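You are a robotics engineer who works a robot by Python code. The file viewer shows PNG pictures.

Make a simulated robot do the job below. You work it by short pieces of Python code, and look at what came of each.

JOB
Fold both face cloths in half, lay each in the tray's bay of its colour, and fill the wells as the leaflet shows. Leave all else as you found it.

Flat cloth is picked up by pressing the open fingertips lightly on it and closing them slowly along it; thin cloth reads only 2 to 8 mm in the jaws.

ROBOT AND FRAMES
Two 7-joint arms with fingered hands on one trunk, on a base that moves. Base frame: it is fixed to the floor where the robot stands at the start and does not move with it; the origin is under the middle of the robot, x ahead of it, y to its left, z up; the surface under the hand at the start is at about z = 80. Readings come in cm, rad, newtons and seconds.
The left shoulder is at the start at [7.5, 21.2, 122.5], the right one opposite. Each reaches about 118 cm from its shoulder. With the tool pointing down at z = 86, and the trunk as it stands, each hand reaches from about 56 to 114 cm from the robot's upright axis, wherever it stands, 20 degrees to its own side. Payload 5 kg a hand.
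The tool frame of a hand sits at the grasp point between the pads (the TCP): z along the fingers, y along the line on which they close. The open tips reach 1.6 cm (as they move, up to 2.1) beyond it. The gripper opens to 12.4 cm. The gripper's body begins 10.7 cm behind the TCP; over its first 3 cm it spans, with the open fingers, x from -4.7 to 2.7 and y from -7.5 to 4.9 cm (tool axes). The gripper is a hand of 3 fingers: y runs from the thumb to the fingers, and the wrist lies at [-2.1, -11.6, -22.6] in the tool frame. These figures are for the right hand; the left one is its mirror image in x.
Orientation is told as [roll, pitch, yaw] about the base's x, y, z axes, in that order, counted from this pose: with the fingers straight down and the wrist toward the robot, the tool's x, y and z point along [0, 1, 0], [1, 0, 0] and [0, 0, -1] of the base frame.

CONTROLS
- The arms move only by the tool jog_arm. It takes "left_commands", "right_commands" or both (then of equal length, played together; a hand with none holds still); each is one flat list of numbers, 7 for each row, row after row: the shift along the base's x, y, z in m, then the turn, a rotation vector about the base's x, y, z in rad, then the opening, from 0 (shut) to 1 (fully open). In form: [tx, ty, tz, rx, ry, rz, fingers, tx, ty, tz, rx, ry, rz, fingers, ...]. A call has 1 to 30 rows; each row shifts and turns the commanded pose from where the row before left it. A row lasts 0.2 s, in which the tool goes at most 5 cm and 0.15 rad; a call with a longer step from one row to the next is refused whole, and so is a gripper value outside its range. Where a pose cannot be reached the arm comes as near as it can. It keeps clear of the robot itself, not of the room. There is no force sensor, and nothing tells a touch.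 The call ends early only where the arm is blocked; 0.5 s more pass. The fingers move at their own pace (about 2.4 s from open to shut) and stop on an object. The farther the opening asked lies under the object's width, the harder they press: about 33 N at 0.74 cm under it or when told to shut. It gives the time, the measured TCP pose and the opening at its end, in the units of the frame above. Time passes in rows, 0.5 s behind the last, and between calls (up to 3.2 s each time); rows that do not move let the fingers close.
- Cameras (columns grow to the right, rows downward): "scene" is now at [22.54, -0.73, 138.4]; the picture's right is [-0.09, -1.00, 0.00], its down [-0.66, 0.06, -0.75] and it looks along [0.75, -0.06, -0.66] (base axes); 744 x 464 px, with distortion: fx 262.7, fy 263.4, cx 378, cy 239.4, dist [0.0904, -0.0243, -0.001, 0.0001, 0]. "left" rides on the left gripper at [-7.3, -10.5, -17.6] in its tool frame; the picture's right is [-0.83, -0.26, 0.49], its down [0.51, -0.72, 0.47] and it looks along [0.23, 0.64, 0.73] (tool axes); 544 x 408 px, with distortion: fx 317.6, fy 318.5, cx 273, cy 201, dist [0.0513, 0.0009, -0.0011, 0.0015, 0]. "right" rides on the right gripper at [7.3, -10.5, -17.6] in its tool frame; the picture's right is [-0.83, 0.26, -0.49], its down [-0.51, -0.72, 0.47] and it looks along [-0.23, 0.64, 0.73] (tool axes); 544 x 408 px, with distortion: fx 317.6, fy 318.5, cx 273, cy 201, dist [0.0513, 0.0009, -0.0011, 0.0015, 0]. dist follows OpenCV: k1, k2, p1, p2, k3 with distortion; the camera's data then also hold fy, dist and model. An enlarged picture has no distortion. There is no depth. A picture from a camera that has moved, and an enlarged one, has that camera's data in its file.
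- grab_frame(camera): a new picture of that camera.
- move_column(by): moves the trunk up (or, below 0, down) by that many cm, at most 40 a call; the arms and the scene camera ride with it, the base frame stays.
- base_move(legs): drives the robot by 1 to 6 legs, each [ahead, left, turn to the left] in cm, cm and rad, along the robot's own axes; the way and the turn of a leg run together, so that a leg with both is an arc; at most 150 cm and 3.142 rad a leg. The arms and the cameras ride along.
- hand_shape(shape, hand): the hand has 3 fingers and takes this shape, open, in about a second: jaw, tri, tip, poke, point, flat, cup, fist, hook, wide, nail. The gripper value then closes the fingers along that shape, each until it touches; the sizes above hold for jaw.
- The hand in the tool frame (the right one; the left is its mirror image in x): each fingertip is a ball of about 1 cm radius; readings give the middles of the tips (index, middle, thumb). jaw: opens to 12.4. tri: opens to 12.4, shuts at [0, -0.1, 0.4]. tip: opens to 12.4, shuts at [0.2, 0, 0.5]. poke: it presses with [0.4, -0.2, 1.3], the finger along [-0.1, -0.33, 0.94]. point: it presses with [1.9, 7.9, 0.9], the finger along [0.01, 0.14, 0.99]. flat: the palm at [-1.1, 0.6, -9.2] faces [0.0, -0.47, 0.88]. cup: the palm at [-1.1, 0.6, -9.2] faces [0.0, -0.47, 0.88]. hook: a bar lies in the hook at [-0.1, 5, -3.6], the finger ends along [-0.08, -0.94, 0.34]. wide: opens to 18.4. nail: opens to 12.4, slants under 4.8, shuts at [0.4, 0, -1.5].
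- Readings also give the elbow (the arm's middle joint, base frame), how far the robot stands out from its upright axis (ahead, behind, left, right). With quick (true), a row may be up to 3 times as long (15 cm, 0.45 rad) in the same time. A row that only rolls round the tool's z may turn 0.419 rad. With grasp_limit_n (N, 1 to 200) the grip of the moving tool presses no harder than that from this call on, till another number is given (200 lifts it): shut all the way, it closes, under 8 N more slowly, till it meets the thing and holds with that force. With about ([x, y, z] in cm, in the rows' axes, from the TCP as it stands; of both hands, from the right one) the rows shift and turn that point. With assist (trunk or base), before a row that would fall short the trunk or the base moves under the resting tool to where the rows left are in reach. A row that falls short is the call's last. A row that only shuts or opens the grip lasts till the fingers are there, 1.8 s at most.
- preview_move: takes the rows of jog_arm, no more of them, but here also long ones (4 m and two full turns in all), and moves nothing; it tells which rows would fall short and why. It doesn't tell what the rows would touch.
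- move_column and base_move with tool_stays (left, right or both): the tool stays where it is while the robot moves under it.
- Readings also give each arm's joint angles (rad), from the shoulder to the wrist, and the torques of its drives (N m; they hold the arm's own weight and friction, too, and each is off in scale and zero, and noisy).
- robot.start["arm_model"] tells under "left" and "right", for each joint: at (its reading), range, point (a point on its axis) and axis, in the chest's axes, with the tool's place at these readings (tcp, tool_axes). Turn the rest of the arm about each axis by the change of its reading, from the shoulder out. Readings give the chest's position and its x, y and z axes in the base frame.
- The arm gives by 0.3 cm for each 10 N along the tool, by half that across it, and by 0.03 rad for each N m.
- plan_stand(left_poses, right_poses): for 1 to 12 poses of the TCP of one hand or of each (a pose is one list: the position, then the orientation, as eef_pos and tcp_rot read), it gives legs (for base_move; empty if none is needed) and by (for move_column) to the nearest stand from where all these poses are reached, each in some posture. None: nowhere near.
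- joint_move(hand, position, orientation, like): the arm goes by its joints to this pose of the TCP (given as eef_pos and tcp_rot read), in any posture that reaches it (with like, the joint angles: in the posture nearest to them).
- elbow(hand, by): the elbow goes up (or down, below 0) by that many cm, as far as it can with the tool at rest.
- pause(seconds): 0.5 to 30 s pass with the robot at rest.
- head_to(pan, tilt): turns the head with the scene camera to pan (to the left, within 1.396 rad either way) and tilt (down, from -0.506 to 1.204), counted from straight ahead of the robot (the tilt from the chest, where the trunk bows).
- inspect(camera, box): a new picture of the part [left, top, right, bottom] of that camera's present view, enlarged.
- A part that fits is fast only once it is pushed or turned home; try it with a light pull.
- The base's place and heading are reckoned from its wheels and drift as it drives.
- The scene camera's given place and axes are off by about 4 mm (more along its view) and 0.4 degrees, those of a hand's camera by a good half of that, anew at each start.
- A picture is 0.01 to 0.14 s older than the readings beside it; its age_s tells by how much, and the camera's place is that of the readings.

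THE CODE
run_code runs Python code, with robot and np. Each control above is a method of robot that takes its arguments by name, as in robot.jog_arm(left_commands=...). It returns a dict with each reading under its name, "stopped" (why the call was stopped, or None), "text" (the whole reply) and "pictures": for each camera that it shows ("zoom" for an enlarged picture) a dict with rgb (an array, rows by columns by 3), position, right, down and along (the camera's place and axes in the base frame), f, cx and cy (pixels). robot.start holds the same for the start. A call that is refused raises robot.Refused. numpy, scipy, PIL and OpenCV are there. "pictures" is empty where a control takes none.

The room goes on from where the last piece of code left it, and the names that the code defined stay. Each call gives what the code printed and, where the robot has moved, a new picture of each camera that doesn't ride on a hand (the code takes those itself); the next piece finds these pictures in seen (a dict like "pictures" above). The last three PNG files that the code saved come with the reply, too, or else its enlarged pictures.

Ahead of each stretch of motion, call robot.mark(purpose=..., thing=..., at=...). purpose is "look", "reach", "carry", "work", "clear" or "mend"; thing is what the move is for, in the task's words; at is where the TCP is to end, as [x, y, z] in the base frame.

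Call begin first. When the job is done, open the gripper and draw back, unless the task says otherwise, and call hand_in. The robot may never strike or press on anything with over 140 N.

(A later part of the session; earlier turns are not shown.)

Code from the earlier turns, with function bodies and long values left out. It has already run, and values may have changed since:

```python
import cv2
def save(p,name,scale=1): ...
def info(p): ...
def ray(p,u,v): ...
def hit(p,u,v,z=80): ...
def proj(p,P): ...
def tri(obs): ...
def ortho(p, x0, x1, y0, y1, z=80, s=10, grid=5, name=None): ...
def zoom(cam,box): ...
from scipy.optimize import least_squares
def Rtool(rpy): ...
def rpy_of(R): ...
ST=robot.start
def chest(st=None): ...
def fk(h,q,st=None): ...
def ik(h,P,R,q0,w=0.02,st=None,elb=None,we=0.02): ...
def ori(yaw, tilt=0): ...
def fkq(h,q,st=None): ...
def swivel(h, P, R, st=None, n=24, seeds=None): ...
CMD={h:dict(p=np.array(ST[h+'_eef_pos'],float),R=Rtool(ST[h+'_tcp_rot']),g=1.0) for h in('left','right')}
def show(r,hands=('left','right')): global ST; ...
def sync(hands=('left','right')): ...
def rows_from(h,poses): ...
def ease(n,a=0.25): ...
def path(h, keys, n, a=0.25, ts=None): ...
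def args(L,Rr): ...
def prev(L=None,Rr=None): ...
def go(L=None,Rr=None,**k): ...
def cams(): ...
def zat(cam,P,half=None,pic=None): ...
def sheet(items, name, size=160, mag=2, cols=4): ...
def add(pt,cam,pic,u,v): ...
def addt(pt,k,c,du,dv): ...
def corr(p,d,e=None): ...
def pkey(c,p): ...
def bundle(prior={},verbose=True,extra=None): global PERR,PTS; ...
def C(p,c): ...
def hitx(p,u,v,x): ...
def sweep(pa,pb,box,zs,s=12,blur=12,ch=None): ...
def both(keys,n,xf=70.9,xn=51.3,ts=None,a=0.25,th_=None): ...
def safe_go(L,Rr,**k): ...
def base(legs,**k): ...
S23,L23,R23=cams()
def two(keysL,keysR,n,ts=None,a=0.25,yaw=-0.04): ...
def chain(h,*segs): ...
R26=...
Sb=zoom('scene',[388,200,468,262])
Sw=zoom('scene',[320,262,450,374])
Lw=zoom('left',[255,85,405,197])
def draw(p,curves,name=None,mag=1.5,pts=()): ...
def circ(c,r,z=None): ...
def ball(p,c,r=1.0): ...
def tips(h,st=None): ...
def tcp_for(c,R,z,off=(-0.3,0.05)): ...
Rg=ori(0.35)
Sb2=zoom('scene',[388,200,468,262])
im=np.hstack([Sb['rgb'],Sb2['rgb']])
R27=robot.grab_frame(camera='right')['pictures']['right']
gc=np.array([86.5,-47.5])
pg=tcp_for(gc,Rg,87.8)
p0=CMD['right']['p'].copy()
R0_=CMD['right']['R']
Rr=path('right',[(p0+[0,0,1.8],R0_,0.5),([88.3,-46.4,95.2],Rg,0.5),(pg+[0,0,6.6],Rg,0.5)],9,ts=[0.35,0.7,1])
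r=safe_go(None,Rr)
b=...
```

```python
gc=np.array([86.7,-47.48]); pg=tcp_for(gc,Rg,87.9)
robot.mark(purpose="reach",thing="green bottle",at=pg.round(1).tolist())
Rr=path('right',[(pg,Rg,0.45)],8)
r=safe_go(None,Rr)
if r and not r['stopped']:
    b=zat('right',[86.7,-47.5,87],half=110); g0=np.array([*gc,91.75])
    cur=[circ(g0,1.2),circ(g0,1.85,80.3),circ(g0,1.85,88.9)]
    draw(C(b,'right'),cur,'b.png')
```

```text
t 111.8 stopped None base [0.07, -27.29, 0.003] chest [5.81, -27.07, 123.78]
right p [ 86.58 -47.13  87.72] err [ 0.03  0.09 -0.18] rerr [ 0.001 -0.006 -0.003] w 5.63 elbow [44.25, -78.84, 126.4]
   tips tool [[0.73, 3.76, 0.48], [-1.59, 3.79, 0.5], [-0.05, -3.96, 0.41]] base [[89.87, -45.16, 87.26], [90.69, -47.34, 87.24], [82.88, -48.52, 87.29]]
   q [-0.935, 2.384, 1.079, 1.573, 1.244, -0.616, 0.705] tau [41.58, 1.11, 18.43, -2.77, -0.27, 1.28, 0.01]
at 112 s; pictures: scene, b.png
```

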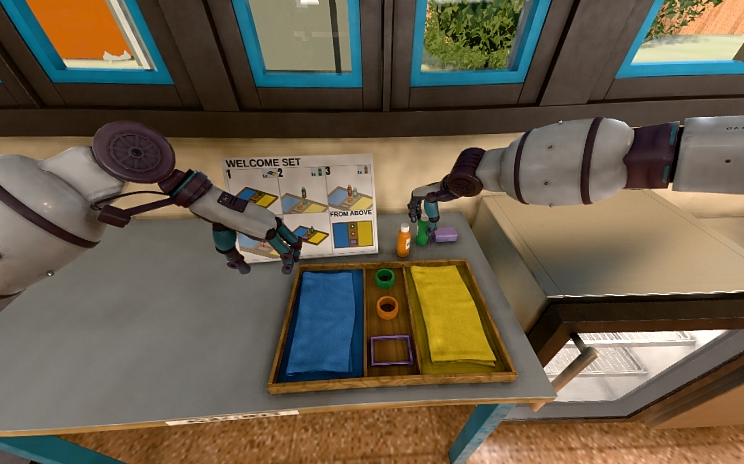

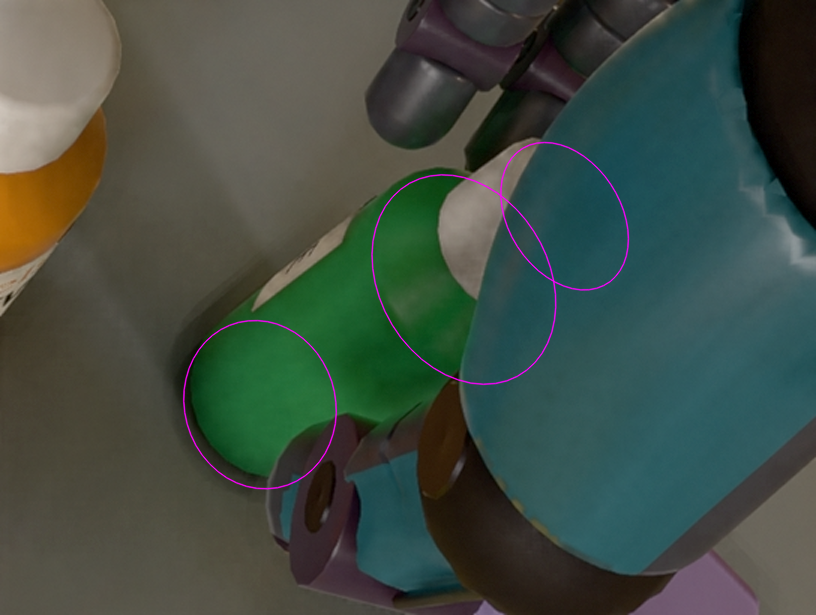

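```python
p=CMD['right']['p']
r=go(None,[(p,Rg,0.36),(p,Rg,0.0),(p,Rg,0.0)],grasp_limit_n=12)
S29,L29,R29=cams()
a=zat('scene',[86.5,-46,87],half=40,pic=S29); b=zat('right',[86.7,-47.5,87],half=110,pic=R29)
im1=draw(C(a,'scene'),cur,mag=1.0); im2=draw(C(b,'right'),cur,mag=462/408); save(np.hstack([im1,im2[:462]]),'a.png')
Gin=b; Gst=ST
sw=C(Sw,'scene')
for z in(83.5,83.8):
    print(z,'green',hit(sw,557.5/1.5,93/1.5,z),np.linalg.norm(hit(sw,511/1.5,93/1.5,z)-hit(sw,604/1.5,93/1.5,z)),'orange',hit(sw,573/1.5,275/1.5,z),np.linalg.norm(hit(sw,523/1.5,275/1.5,z)-hit(sw,624/1.5,275/1.5,z)))
ims=[ortho(C(p_,c_),44,76,-40,-26,z=83.7,s=25,grid=2) for p_,c_ in((Sw,'scene'),(L23,'left'),(Lw,'left'),(R26,'right'))]
save(np.hstack(ims),'o.png')
```

```text
t 113.9 stopped None base [0.07, -27.29, 0.003] chest [5.8, -27.07, 123.78]
right p [ 86.58 -47.14  87.73] err [ 0.03  0.08 -0.17] rerr [ 0.002 -0.008 -0.003] w 2.92 elbow [44.3, -79.17, 126.45]
   tips tool [[0.84, 2.31, 0.43], [-1.54, 2.48, 0.43], [0.05, -2.6, 0.43]] base [[88.47, -45.56, 87.32], [89.44, -47.74, 87.32], [84.12, -47.98, 87.28]]
   q [-0.935, 2.384, 1.079, 1.573, 1.243, -0.616, 0.705] tau [40.64, 1.11, 17.34, -2.65, -0.2, 1.07, 0.11]
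83.5 green [ 70.53854535 -33.61255273  83.5       ] 4.108746563676392 orange [ 61.01867034 -33.18354127  83.5       ] 4.026120122786083
83.8 green [ 70.27975197 -33.5800203   83.8       ] 4.0867772189587015 orange [ 60.81077945 -33.15330276  83.8       ] 4.004592579171133
at 114 s; pictures: scene, a.png, o.png
```

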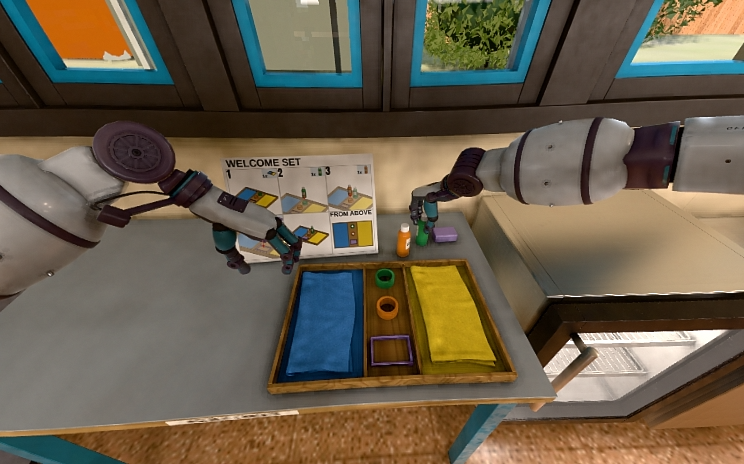

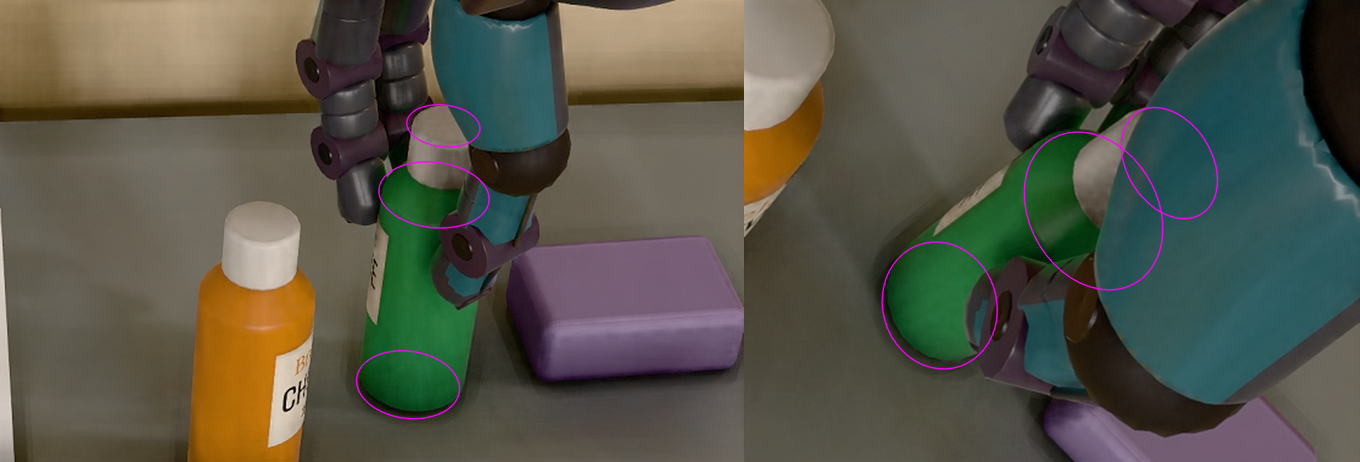

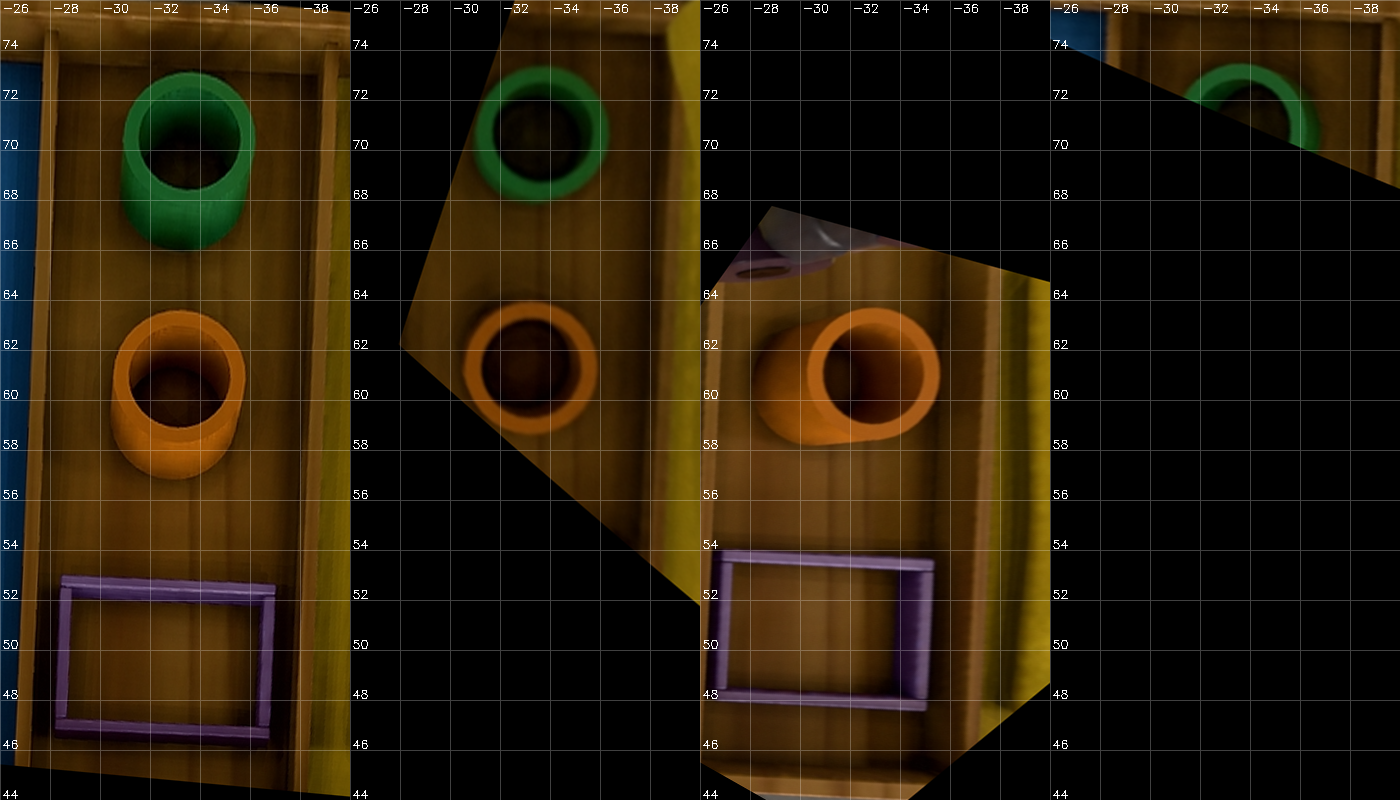

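```python
offG=np.array([86.8,-47.45])-CMD['right']['p'][:2]
tg=np.array([70.7,-33.65])-offG
robot.mark(purpose="carry",thing="green bottle to the green well",at=[round(tg[0],1),round(tg[1],1),88.8])
p=CMD['right']['p']
Rr=path('right',[(p+[0,0,3],Rg,0),([81.5,-47.4,94.3],Rg,0),([74.3,-42,95],Rg,0),([*(tg+[0.2,-1]),94.3],Rg,0),([*tg,92.3],Rg,0)],20,ts=[0.14,0.35,0.6,0.87,1])
r=safe_go(None,Rr)
S30,L30,R30=cams()
a=zat('scene',[70.7,-33.6,87],half=34,pic=S30); b=zat('right',[70.7,-33.6,85],half=75,pic=R30)
save(a,'a.png',1.2); save(b,'b.png',1.5)
```

```text
t 118.5 stopped None base [0.07, -27.29, 0.003] chest [5.68, -27.03, 124.29]
right p [ 70.53 -33.32  92.09] err [ 0.08  0.1  -0.21] rerr [ 0.001 -0.006 -0.003] w 2.89 elbow [44.51, -78.04, 128.9]
   tips tool [[0.83, 2.23, 0.46], [-1.54, 2.48, 0.43], [-0.01, -2.52, 0.26]] base [[72.35, -31.78, 91.64], [73.39, -33.92, 91.68], [68.17, -34.19, 91.81]]
   q [-0.901, 2.402, 1.14, 2.04, 0.904, -0.92, 1.246] tau [36.35, 2.76, 19.23, -1.5, -0.7, 0.79, 0.08]
at 119 s; pictures: scene, a.png, b.png
```

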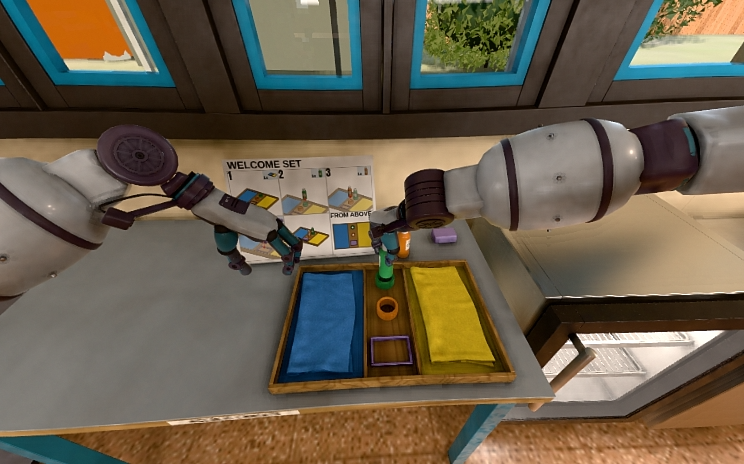

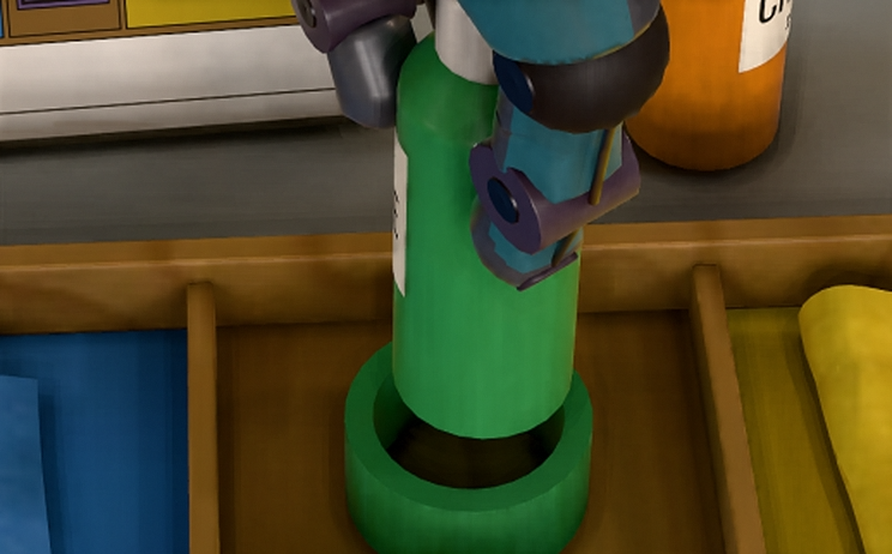

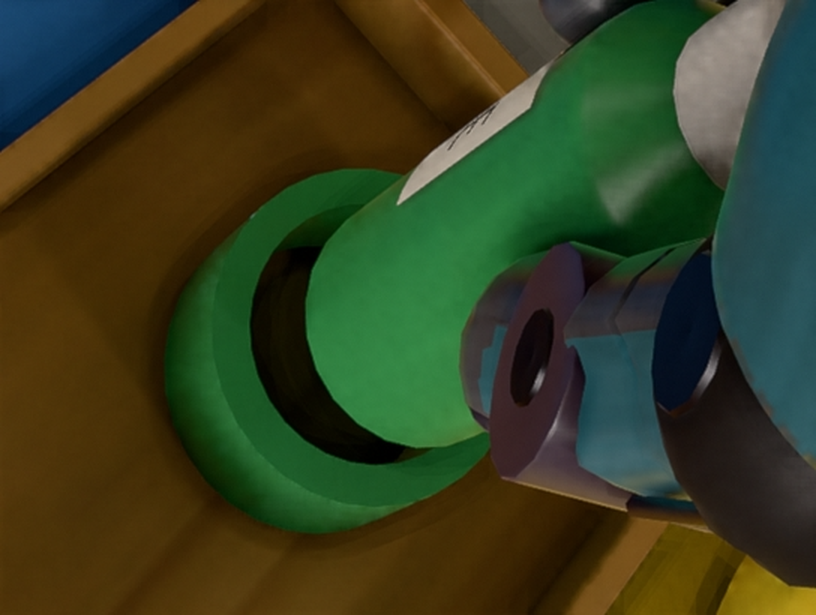

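```python
def fitc(p,uv,z,r=None):
    uv=np.array(uv,float); P=hit(p,uv[:,0],uv[:,1],z)[:,:2]
    f=lambda x: np.linalg.norm(P-x[:2],axis=1)-(x[2] if r is None else r)
    s=least_squares(f,[*P.mean(0),1.9]); return s.x.round(2),np.abs(s.fun).max().round(2)
sa=C(a,'scene'); rb=C(b,'right')
ringS=np.array([(373,415),(385,452),(420,477),(470,489),(520,478),(555,448),(566,412)])/1.2
ringR=np.array([(250,320),(258,375),(285,420),(325,452),(375,464),(265,265),(300,225),(345,205)])/1.5
botS=np.array([(395,385),(410,410),(440,430),(485,438),(530,430),(560,410),(573,385)])/1.2
botR=np.array([(322,250),(307,295),(308,345),(330,395),(370,430),(420,446),(455,442)])/1.5
for z in(83.3,83.6): print('ring',z,fitc(sa,ringS,z),fitc(rb,ringR,z))
for z in(84.4,84.7,85.0): print('bottle',z,fitc(sa,botS,z),fitc(rb,botR,z))
```

```text
ring 83.3 (array([ 70.79, -33.63,   2.07]), np.float64(0.02)) (array([ 70.89, -33.58,   2.04]), np.float64(0.01))
ring 83.6 (array([ 70.53, -33.6 ,   2.05]), np.float64(0.02)) (array([ 70.75, -33.54,   2.02]), np.float64(0.01))
bottle 84.4 (array([ 71.06, -33.96,   1.95]), np.float64(0.02)) (array([ 71.03, -33.88,   1.89]), np.float64(0.01))
bottle 84.7 (array([ 70.79, -33.92,   1.94]), np.float64(0.02)) (array([ 70.88, -33.84,   1.86]), np.float64(0.01))
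bottle 85.0 (array([ 70.52, -33.89,   1.92]), np.float64(0.02)) (array([ 70.72, -33.8 ,   1.84]), np.float64(0.01))
at 119 s; pictures: none, as the robot has not moved
```

```python
p=CMD['right']['p']+[-0.12,0.3,0]
Rr=[(p+[0,0,dz],Rg,0) for dz in(-0.2,-0.5,-0.9,-1.4,-2.0,-2.6,-3.1,-3.4)]
r=go(None,Rr)
S31,L31,R31=cams()
a=zat('scene',[70.7,-33.6,86],half=34,pic=S31); b=zat('right',[70.7,-33.6,85],half=90,pic=R31)
save(np.hstack([a['rgb'],cv2.resize(b['rgb'],(616,462))]),'a.png')
```

```text
t 120.5 stopped None base [0.07, -27.29, 0.003] chest [5.69, -27.04, 124.27]
right p [ 70.42 -33.09  88.58] err [ 0.09  0.03 -0.32] rerr [ 0.001 -0.006 -0.003] w 2.89 elbow [45.07, -77.51, 127.14]
   tips tool [[0.83, 2.23, 0.46], [-1.54, 2.48, 0.43], [-0.01, -2.52, 0.26]] base [[72.24, -31.55, 88.13], [73.28, -33.69, 88.17], [68.06, -33.96, 88.3]]
   q [-0.948, 2.417, 1.119, 2.028, 0.829, -0.902, 1.292] tau [37.16, 0.92, 19.12, -1.92, -0.85, 0.53, 0.21]
at 120 s; pictures: scene, a.png
```

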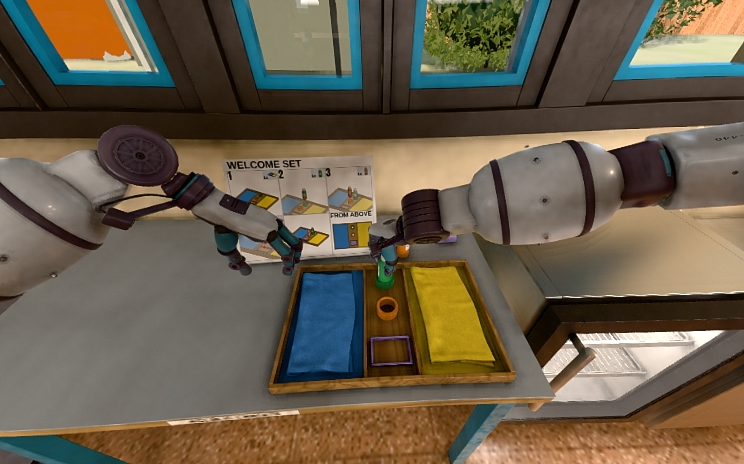

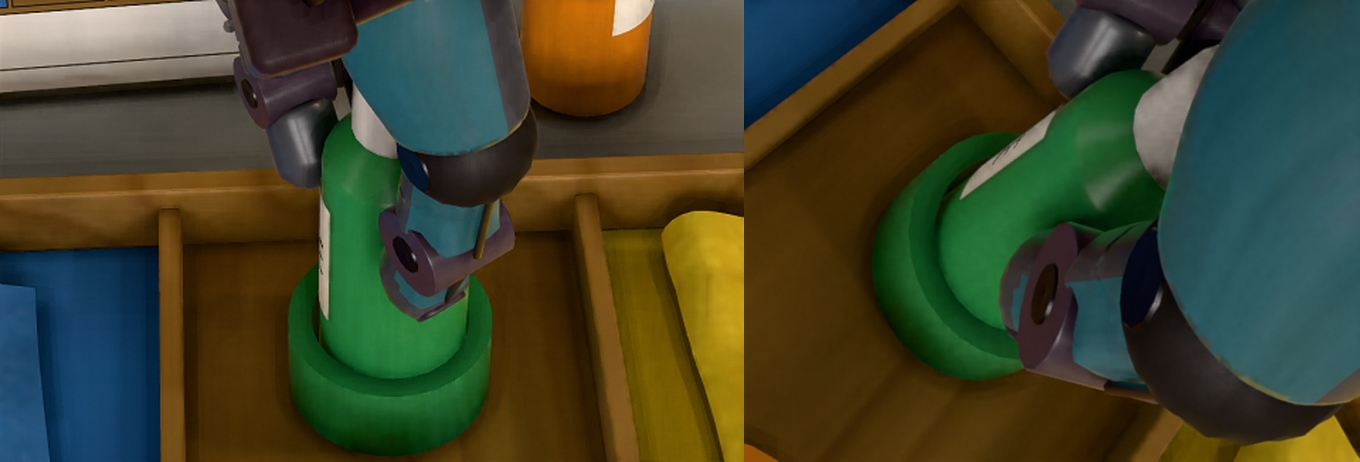

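```python
robot.mark(purpose="clear",thing="green bottle",at=[70.4,-33.1,95.5])
p=CMD['right']['p']+[0,0,-0.15]
r=go(None,[(p,Rg,0.0),(p,Rg,0.45)])
CMD['right']['p']=CMD['right']['p']+[0.06,0.06,-0.22]
Ro=ori(0.25); oc=np.array([82.4,-40.7]); po=tcp_for(oc,Ro,87.8)
robot.mark(purpose="reach",thing="orange bottle",at=po.round(1).tolist())
p=CMD['right']['p']
Rr=path('right',[(p+[0,0,5.5],Rg,0.5),([73.5,-35,96.6],Rg,0.5),(po+[-1,0.5,8.2],Ro,0.5),(po+[0,0,6.6],Ro,0.5)],15,ts=[0.3,0.52,0.87,1])
r=safe_go(None,Rr)
S32,L32,R32=cams()
a=zat('scene',[80,-39,87],half=45,pic=S32); b=zat('right',[82.4,-40.7,88],half=100,pic=R32)
g0=np.array([*oc,91.7]); cur=[circ(g0,1.2),circ(g0,1.87,80.4),circ(g0,1.87,88.9)]
draw(C(a,'scene'),cur,'a.png',mag=1.2); draw(C(b,'right'),cur,'b.png')
```

```text
t 122.1 stopped None base [0.07, -27.29, 0.003] chest [5.68, -27.03, 124.27]
right p [ 70.3  -33.08  88.5 ] err [-0.03  0.04 -0.25] rerr [ 0.001 -0.006 -0.003] w 5.51 elbow [45.07, -77.51, 127.14]
   tips tool [[0.93, 3.68, 0.45], [-1.46, 3.69, 0.54], [-0.04, -3.95, 0.3]] base [[73.45, -30.95, 88.07], [74.27, -33.2, 87.98], [66.6, -34.46, 88.18]]
   q [-0.949, 2.419, 1.119, 2.026, 0.826, -0.902, 1.293] tau [35.55, 0.64, 17.72, -1.11, -0.67, 0.6, 0.09]
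t 125.4 stopped None base [0.07, -27.29, 0.003] chest [5.81, -27.15, 123.82]
right p [ 82.29 -40.51  94.49] err [ 0.01 -0.09  0.09] rerr [ 0.003 -0.008  0.002] w 6.09 elbow [44.59, -78.01, 130.46]
   tips tool [[0.85, 4.03, 0.52], [-1.47, 4.1, 0.49], [0.05, -4.2, 0.29]] base [[85.98, -38.68, 94.0], [86.63, -40.91, 94.03], [78.21, -41.51, 94.17]]
   q [-0.85, 2.407, 1.124, 1.756, 1.121, -0.819, 1.016] tau [39.42, 1.79, 19.26, -3.89, -0.66, 0.87, 0.02]
at 125 s; pictures: scene, a.png, b.png
```

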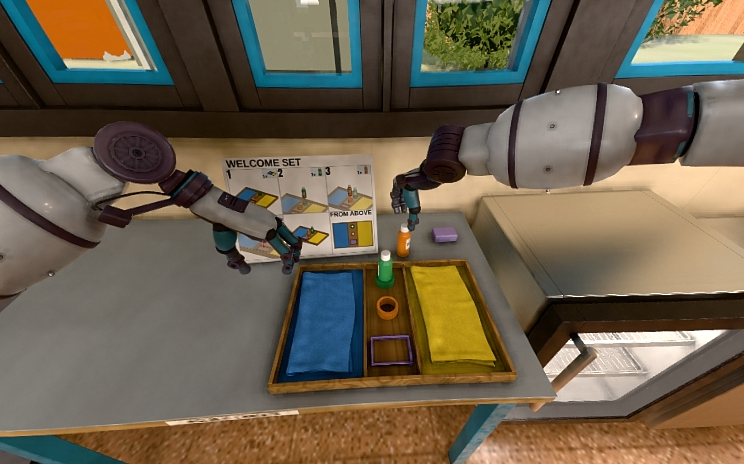

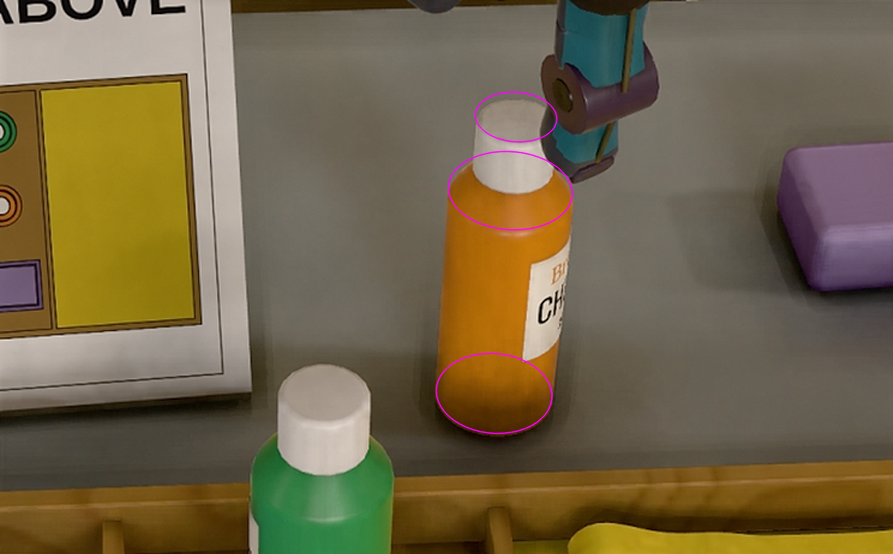

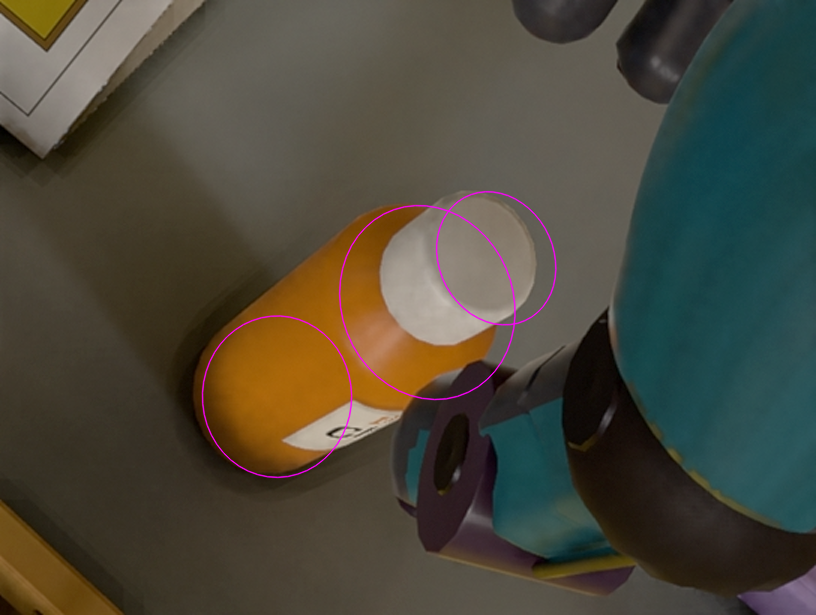

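```python
oc=np.array([82.25,-40.58]); po=tcp_for(oc,Ro,87.6)
Rr=path('right',[(po,Ro,0.45)],8)
r=safe_go(None,Rr)
if r and not r['stopped']:
    b=zat('right',[*oc,87],half=110)
    # the bottle must still be between the fingers
    u,v=proj(C(b,'right'),[*oc,84.5]).astype(int); px=b['rgb'][v-4:v+5,u-4:u+5].reshape(-1,3).mean(0); print(px)
    if px[0]>1.4*px[1] and px[1]>1.5*px[2]:
        r=go(None,[(po,Ro,0.36),(po,Ro,0.0),(po,Ro,0.0)],grasp_limit_n=12)
S33,L33,R33=cams()
a=zat('scene',[82,-40,87],half=40,pic=S33); b=zat('right',[*oc,87],half=110,pic=R33)
g0=np.array([*oc,91.5]); cur=[circ(g0,1.2),circ(g0,1.87,80.4),circ(g0,1.87,88.7)]
im1=draw(C(a,'scene'),cur,mag=1.0); im2=draw(C(b,'right'),cur,mag=462/408); save(np.hstack([im1,im2[:462]]),'a.png')
```

```text
t 127.5 stopped None base [0.07, -27.29, 0.003] chest [5.8, -27.15, 123.81]
right p [ 81.9  -40.28  87.52] err [-0.23  0.02 -0.08] rerr [ 0.003 -0.008  0.002] w 5.65 elbow [45.26, -77.16, 126.59]
   tips tool [[0.86, 3.64, 0.5], [-1.55, 3.83, 0.54], [-0.04, -3.93, 0.32]] base [[85.21, -38.54, 87.05], [86.0, -40.82, 87.01], [78.11, -41.3, 87.16]]
   q [-0.942, 2.426, 1.103, 1.733, 0.993, -0.768, 1.098] tau [40.24, 2.96, 17.9, -2.34, -0.48, 0.92, 0.06]
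[119.59259259  62.91358025   1.27160494]
t 129.7 stopped None base [0.07, -27.29, 0.003] chest [5.82, -27.16, 123.81]
right p [ 81.93 -40.28  87.5 ] err [-0.2   0.02 -0.1 ] rerr [ 0.003 -0.008  0.002] w 2.87 elbow [45.26, -77.16, 126.59]
   tips tool [[0.96, 2.34, 0.49], [-1.63, 2.37, 0.6], [0.06, -2.56, 0.37]] base [[83.96, -38.77, 87.03], [84.64, -41.27, 86.92], [79.44, -40.86, 87.11]]
   q [-0.944, 2.426, 1.103, 1.733, 0.993, -0.768, 1.096] tau [40.74, 1.73, 18.74, -2.91, -0.58, 0.76, 0.07]
at 130 s; pictures: scene, a.png
```

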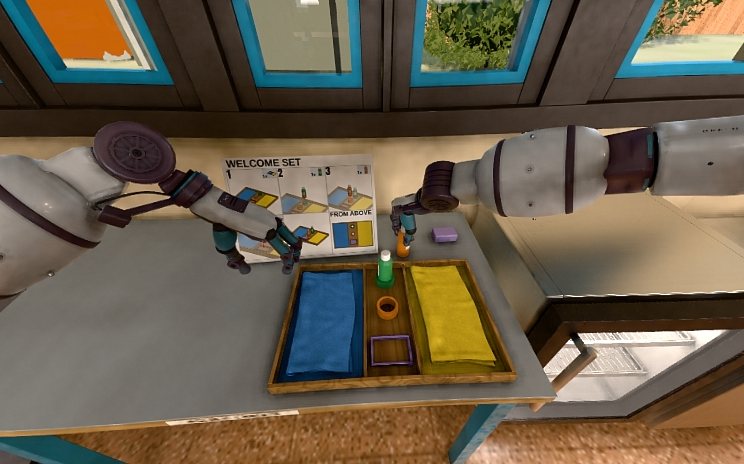

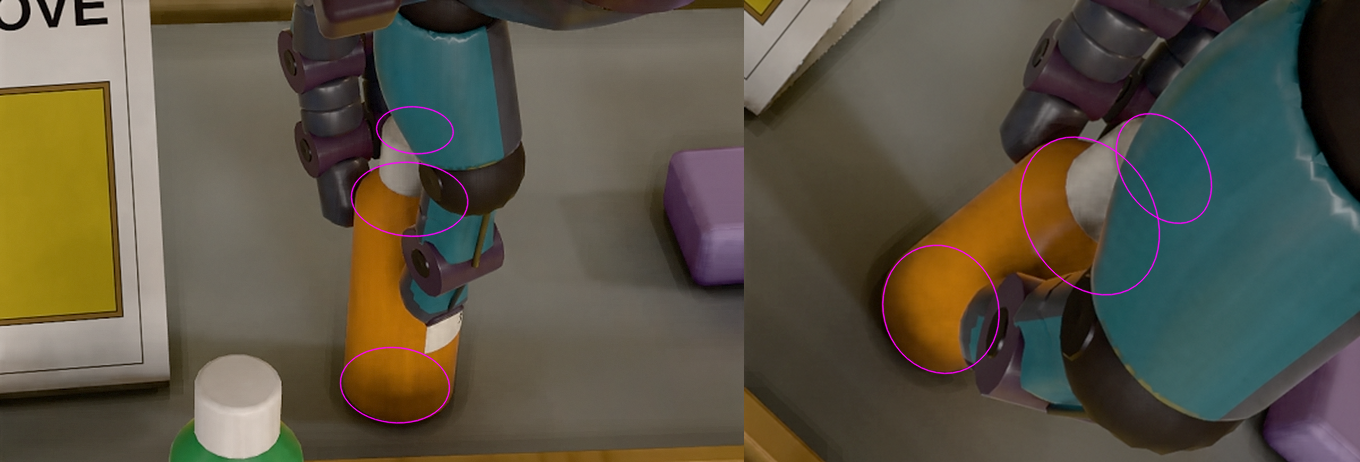

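```python
Ro2=ori(0.8); tg=np.array([61.3,-33.2])-np.array([0.31,-0.28])
robot.mark(purpose="carry",thing="orange bottle to the orange well",at=[round(tg[0],1),round(tg[1],1),88.3])
p=CMD['right']['p']
Rr=path('right',[(p+[0,-0.2,3.5],Ro,0),([78.5,-41.8,94.8],ori(0.35),0),([69,-41.8,95.6],ori(0.6),0),([*(tg+[0.5,-2]),94.6],Ro2,0),([*tg,91.8],Ro2,0)],22,ts=[0.14,0.31,0.55,0.84,1])
r=safe_go(None,Rr)
S34,L34,R34=cams()
a=zat('scene',[61.3,-33.2,86],half=34,pic=S34); b=zat('right',[61.3,-33.2,85],half=75,pic=R34); c=zat('left',[61.3,-33.2,86],half=60,pic=L34)
save(a,'a.png',1.2); save(b,'b.png',1.5); save(c,'c.png',1.5)
```

```text
t 134.4 stopped None base [0.07, -27.29, 0.003] chest [5.5, -27.2, 124.42]
right p [ 60.97 -32.91  91.9 ] err [-0.02  0.01  0.1 ] rerr [ 0.009 -0.007  0.   ] w 2.86 elbow [40.48, -82.72, 128.7]
   tips tool [[0.82, 2.22, 0.43], [-1.51, 2.33, 0.45], [0.07, -2.67, 0.33]] base [[61.93, -30.74, 91.5], [63.68, -32.29, 91.47], [59.06, -34.77, 91.54]]
   q [-0.885, 2.285, 1.101, 2.203, 1.011, -0.71, 0.81] tau [31.83, 3.07, 16.82, -0.32, -0.43, 1.34, -0.24]
at 134 s; pictures: scene, a.png, b.png, c.png
```

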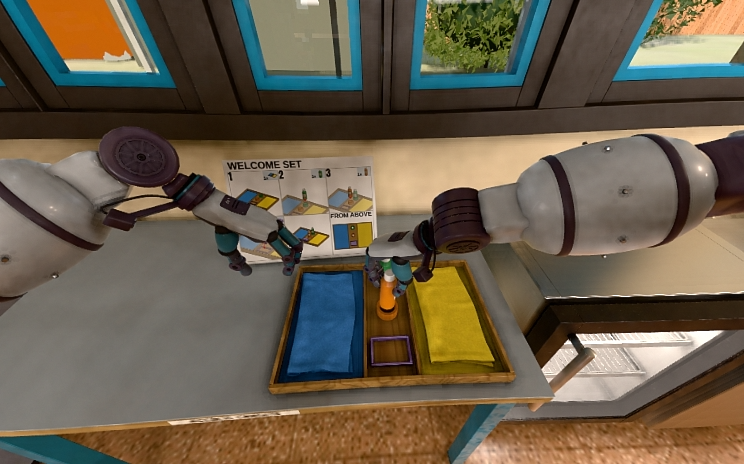

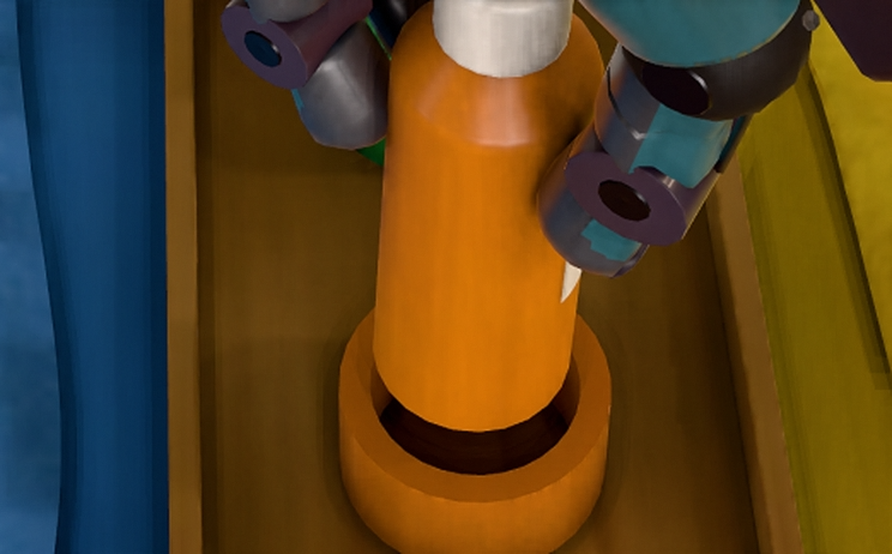

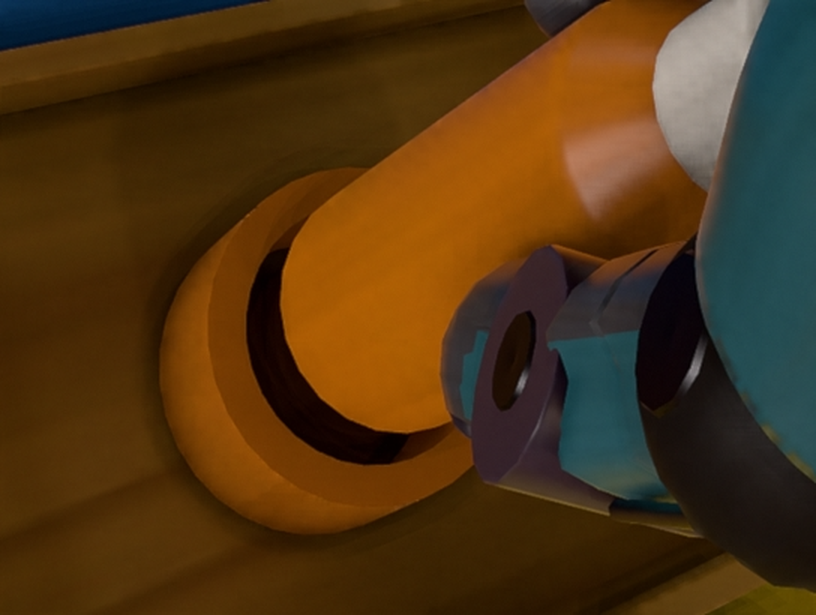

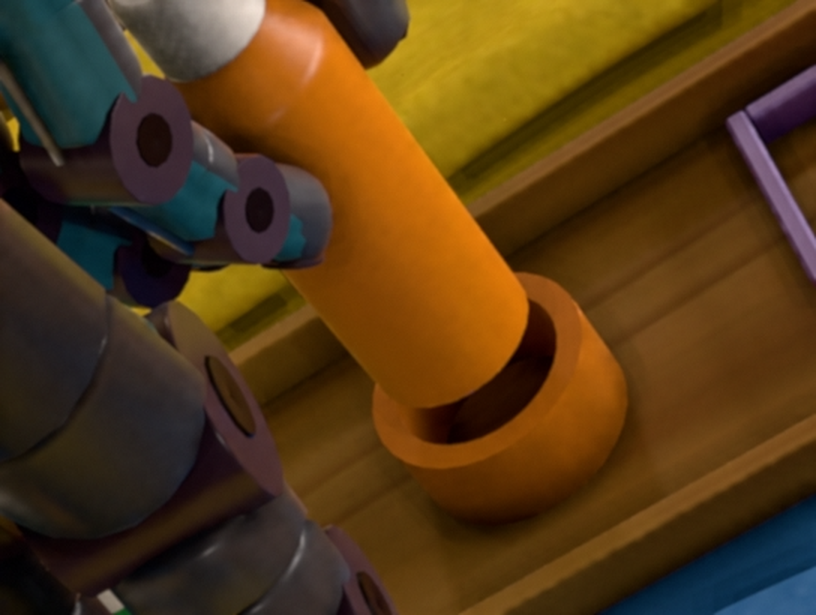

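```python
sa=C(a,'scene'); rb=C(b,'right'); lc=C(c,'left')
ringS=np.array([(371,385),(381,422),(412,457),(475,474),(530,462),(566,430),(580,385)])/1.2
ringR=np.array([(247,325),(255,378),(282,420),(322,452),(375,464),(262,265)])/1.5
ringL=np.array([(548,320),(555,350),(537,392),(500,427),(450,444),(415,433)])/1.5
botS=np.array([(374,352),(385,385),(415,415),(475,432),(525,420),(558,392),(571,355)])/1.2
botR=np.array([(293,243),(281,285),(284,330),(305,378),(345,415),(400,433),(440,426)])/1.5
botL=np.array([(520,283),(528,312),(515,352),(480,388),(430,408),(398,402)])/1.5
for z in(83.2,83.5): print('ring',z,fitc(sa,ringS,z),fitc(rb,ringR,z),fitc(lc,ringL,z))
for z in(84.3,84.6): print('bottle',z,fitc(sa,botS,z),fitc(rb,botR,z),fitc(lc,botL,z))
```

```text
ring 83.2 (array([ 61.28, -33.21,   2.04]), np.float64(0.03)) (array([ 61.43, -33.06,   2.02]), np.float64(0.02)) (array([ 61.22, -33.42,   1.98]), np.float64(0.02))
ring 83.5 (array([ 61.07, -33.18,   2.03]), np.float64(0.03)) (array([ 61.28, -33.09,   2.  ]), np.float64(0.02)) (array([ 61.16, -33.09,   1.96]), np.float64(0.02))
bottle 84.3 (array([ 61.36, -33.16,   1.91]), np.float64(0.01)) (array([ 61.51, -32.95,   1.92]), np.float64(0.01)) (array([ 61.19, -33.58,   1.91]), np.float64(0.01))
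bottle 84.6 (array([ 61.15, -33.13,   1.89]), np.float64(0.01)) (array([ 61.35, -32.98,   1.9 ]), np.float64(0.01)) (array([ 61.14, -33.24,   1.89]), np.float64(0.01))
at 134 s; pictures: none, as the robot has not moved
```

```python
p=CMD['right']['p']+[-0.03,-0.03,0]
Rr=[(p+[0,0,dz],Ro2,0) for dz in(-0.3,-0.7,-1.2,-1.8,-2.4,-2.9,-3.3,-3.55)]
r=go(None,Rr)
S35,L35,R35=cams()
a=zat('scene',[61.3,-33.2,86],half=34,pic=S35); c=zat('left',[61.3,-33.2,86],half=70,pic=L35)
save(np.hstack([a['rgb'],cv2.resize(c['rgb'],(616,462))]),'a.png')
Ss=zoom('scene',[420,218,472,250]); 
sp=C(Sb,'scene')
for z in(82.5,82.8,83.1):
    print(z,[hit(sp,u,v,z).round(2)[:2].tolist() for u,v in((405,215),(557,206),(587,264),(428,274))])
print('soap bottom front',hit(sp,428,322,80.1),hit(sp,580,312,80.1))
```

```text
t 136.3 stopped None base [0.06, -27.29, 0.003] chest [5.5, -27.04, 124.66]
right p [ 60.83 -33.03  88.38] err [-0.13 -0.08  0.13] rerr [ 0.009 -0.007 -0.002] w 2.85 elbow [41.49, -81.44, 128.51]
   tips tool [[0.82, 2.22, 0.43], [-1.51, 2.33, 0.45], [0.07, -2.67, 0.33]] base [[61.8, -30.86, 87.98], [63.54, -32.41, 87.95], [58.92, -34.89, 88.02]]
   q [-0.902, 2.311, 1.031, 2.182, 0.909, -0.66, 0.883] tau [32.88, 2.05, 15.53, -0.08, -0.31, 0.96, -0.02]
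82.5 [[91.41, -52.4], [91.39, -59.61], [87.17, -59.69], [87.17, -52.4]]
82.8 [[91.04, -52.27], [91.03, -59.45], [86.83, -59.52], [86.83, -52.26]]
83.1 [[90.68, -52.14], [90.67, -59.28], [86.49, -59.35], [86.48, -52.13]]
soap bottom front [ 86.60782574 -52.58973461  80.1       ] [ 86.6247566 -59.6543552  80.1      ]
at 136 s; pictures: scene, a.png
```

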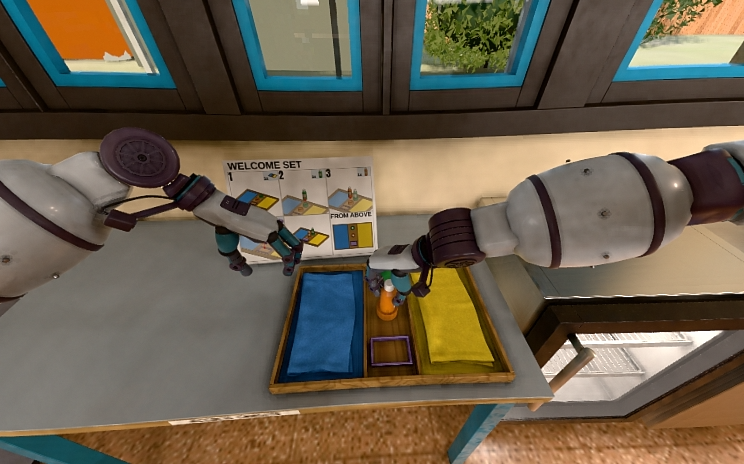

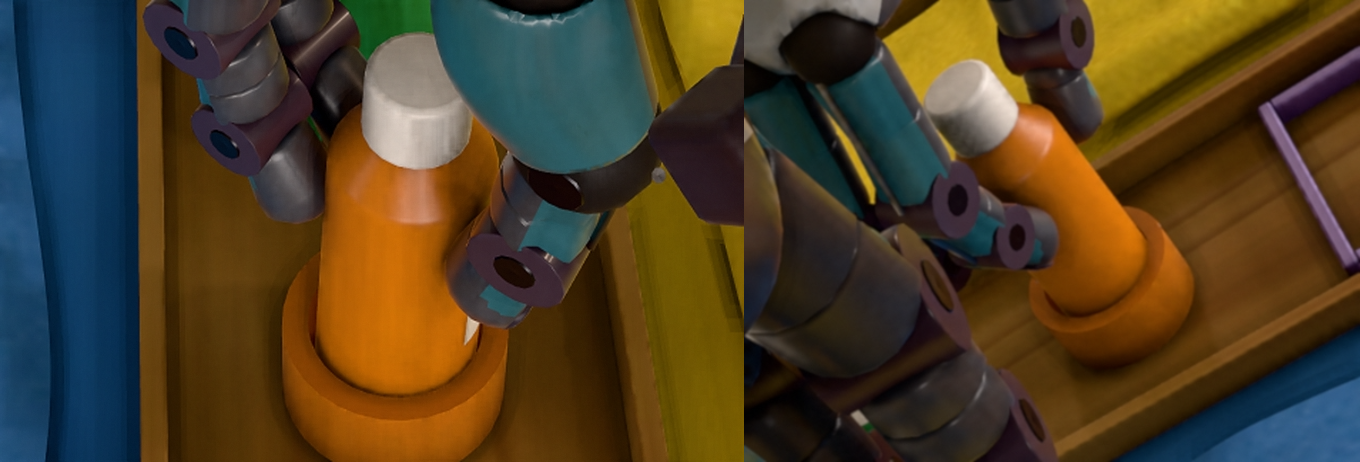

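```python
robot.mark(purpose="clear",thing="orange bottle",at=[60.9,-33,95.5])
p=CMD['right']['p']+[0,0,-0.12]
r=go(None,[(p,Ro2,0.0),(p,Ro2,0.43)])
Rs=ori(0.0); ps=np.array([88.8,-55.8,82.35])
robot.mark(purpose="reach",thing="soap",at=ps.round(1).tolist())
Rr=path('right',[(p+[0,0,6],Ro2,0.45),([63.5,-38,97.3],ori(0.72),0.5),([76,-50,96],ori(0.33),0.58),(ps+[-1.5,0,8],ori(0.03),0.62),(ps+[0,0,5],Rs,0.62)],22,ts=[0.2,0.34,0.62,0.9,1],a=0.2)
r=safe_go(None,Rr)
S36,L36,R36=cams()
a=zat('scene',[88.8,-56,83],half=30,pic=S36); b=zat('right',[88.8,-56,82],half=110,pic=R36)
def rect(c,lx,ly,z,yaw=0):
    q=np.array([[1,1],[1,-1],[-1,-1],[-1,1]])*[lx/2,ly/2]; c_,s_=np.cos(yaw),np.sin(yaw)
    q=q@np.array([[c_,s_],[-s_,c_]]); return np.c_[q+c[:2],np.full(4,z)]
sc=np.array([88.8,-55.95]); cur=[rect(sc,4.9,7.6,82.8),rect(sc,4.9,7.6,80.1)]
draw(C(a,'scene'),cur,'a.png',mag=1.2); draw(C(b,'right'),cur,'b.png')
for tgt,pitch in(([50.6,-32.6,83.8],0),([50.6,-32.6,83.8],-0.12)):
    d1=(np.array([52,-42,90])-CMD['right']['p'])/100; d2=(np.array(tgt)-[52,-42,90])/100
    print(robot.preview_move(right_commands=[*map(float,d1),0,0,-0.04,0.4,*map(float,d2),0,pitch,0,0.4])['text'])
```

```text
t 137.9 stopped None base [0.07, -27.29, 0.003] chest [5.51, -27.03, 124.65]
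right p [ 60.84 -32.97  88.17] err [-0.12 -0.02  0.04] rerr [ 0.009 -0.007 -0.002] w 5.25 elbow [41.63, -81.66, 128.29]
   tips tool [[0.81, 3.52, 0.5], [-1.61, 3.6, 0.52], [-0.01, -3.83, 0.35]] base [[62.72, -29.88, 87.71], [64.51, -31.51, 87.69], [58.18, -35.72, 87.78]]
   q [-0.906, 2.311, 1.031, 2.182, 0.902, -0.66, 0.887] tau [32.14, 1.39, 16.88, 2.05, -0.32, 1.05, 0.12]
t 142.6 stopped None base [0.07, -27.29, 0.003] chest [5.59, -27.18, 124.69]
right p [ 88.87 -55.78  87.23] err [ 0.07  0.02 -0.12] rerr [ 0.002 -0.009  0.001] w 7.54 elbow [43.28, -80.07, 127.89]
   tips tool [[0.85, 4.71, 0.52], [-1.68, 4.84, 0.39], [-0.01, -4.91, 0.39]] base [[93.58, -54.92, 86.75], [93.72, -57.45, 86.88], [83.96, -55.79, 86.8]]
   q [-0.93, 2.361, 1.007, 1.511, 1.103, -0.689, 1.059] tau [41.82, 2.44, 16.71, -4.18, -0.67, 1.01, 0.03]
right hand would fall short: row 1 (row 1: joint 4 at its end (1 is at the shoulder); short by 0.7 cm and 0.0 rad; another posture of the arm reaches the last pose; with assist the robot looks for a place from which the rows are in reach)
right fingertips at the last pose, as now bent (base frame): [[55.3, -31.9, 83.4], [55.3, -34.4, 83.5], [45.7, -32.4, 83.4]]
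right hand would fall short: row 1, 2 (row 1: joint 4 at its end (1 is at the shoulder); short by 0.7 cm and 0.0 rad; another posture of the arm reaches the last pose; with assist the robot looks for a place from which the rows are in reach)
right fingertips at the last pose, as now bent (base frame): [[55.3, -31.9, 83.9], [55.3, -34.4, 84.0], [45.7, -32.4, 82.8]]
at 143 s; pictures: scene, a.png, b.png
```

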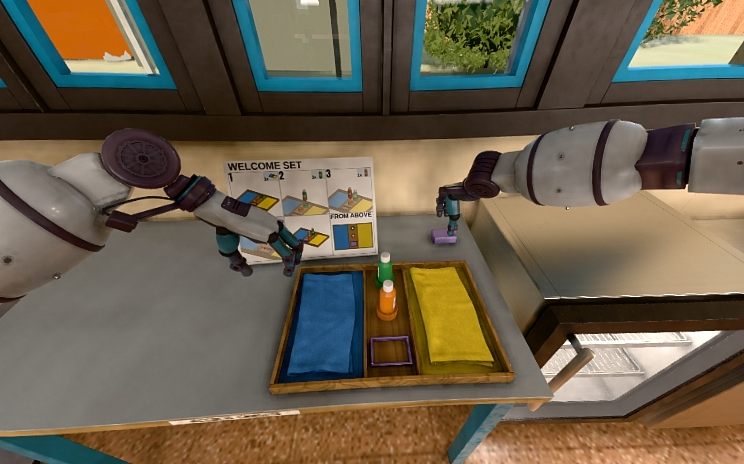

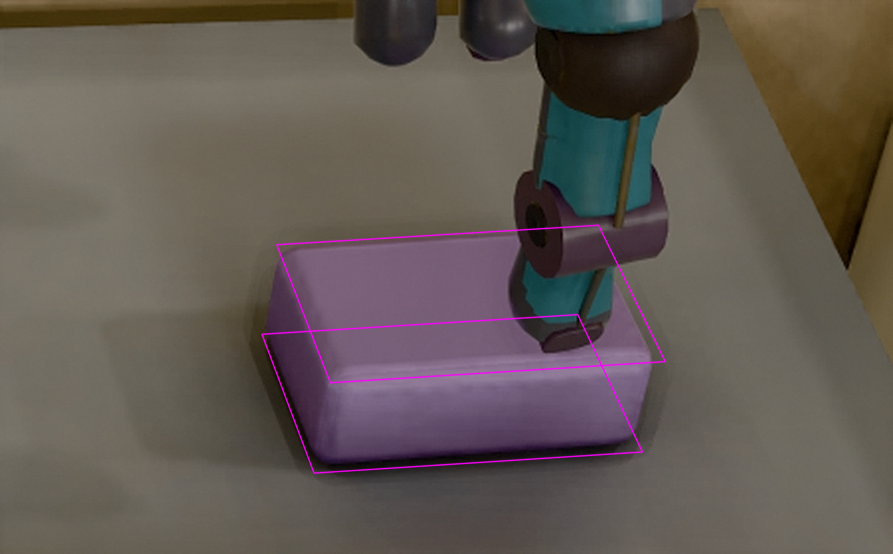

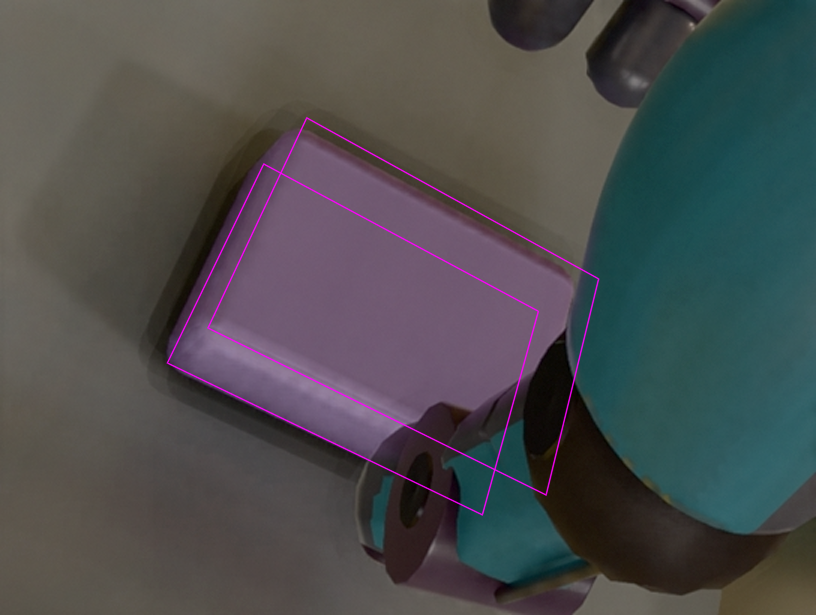

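```python
Rs=ori(0.01); ps=np.array([88.68,-55.72,82.45])
Rr=path('right',[(ps,Rs,0.54)],7)
r=safe_go(None,Rr)
if r and not r['stopped']:
    b=zat('right',[88.7,-55.8,82],half=110)
    ok=True
    for P in([88.7,-53,82.8],[90.2,-53.2,82.8],[87.3,-53,82.8]):
        u,v=proj(C(b,'right'),P).astype(int); px=b['rgb'][v-3:v+4,u-3:u+4].reshape(-1,3).mean(0); print(px); ok&=px[2]>1.15*px[1]
    if ok: r=go(None,[(ps,Rs,0.45),(ps,Rs,0.0),(ps,Rs,0.0)],grasp_limit_n=10)
S37,L37,R37=cams()
a=zat('scene',[88.8,-56,83],half=30,pic=S37); b=zat('right',[88.8,-56,82],half=110,pic=R37)
sc=np.array([88.7,-55.85]); cur=[rect(sc,4.7,7.5,82.8),rect(sc,4.7,7.5,80.1)]
im1=draw(C(a,'scene'),cur,mag=1.0); im2=draw(C(b,'right'),cur,mag=462/408); save(np.hstack([im1,im2[:462]]),'a.png')
```

```text
t 144.3 stopped None base [0.07, -27.29, 0.003] chest [5.59, -27.17, 124.69]
right p [ 88.62 -55.73  82.52] err [-0.06 -0.01  0.07] rerr [ 0.    -0.008  0.   ] w 6.74 elbow [43.93, -79.23, 125.59]
   tips tool [[0.81, 4.29, 0.48], [-1.64, 4.43, 0.49], [0.06, -4.38, 0.42]] base [[92.91, -54.88, 82.07], [93.07, -57.33, 82.07], [84.24, -55.71, 82.06]]
   q [-0.991, 2.382, 0.99, 1.478, 1.038, -0.637, 1.11] tau [41.92, 1.27, 16.49, -3.06, -0.29, 0.98, 0.03]
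[95.71428571 72.83673469 97.04081633]
[89.46938776 66.95918367 90.46938776]
[94.71428571 73.02040816 97.73469388]
t 146.3 stopped None base [0.06, -27.29, 0.003] chest [5.59, -27.17, 124.69]
right p [ 88.68 -55.62  82.44] err [ 0.    0.1  -0.01] rerr [ 0.001 -0.01   0.   ] w 4.53 elbow [43.93, -79.23, 125.59]
   tips tool [[0.77, 3.17, 0.55], [-1.65, 3.33, 0.48], [-0.04, -3.39, 0.4]] base [[91.85, -54.82, 81.92], [92.03, -57.24, 81.99], [85.29, -55.69, 82.01]]
   q [-0.993, 2.382, 0.99, 1.478, 1.037, -0.635, 1.112] tau [41.83, 1.38, 17.65, -2.94, -0.6, 0.68, 0.07]
at 146 s; pictures: scene, a.png
```

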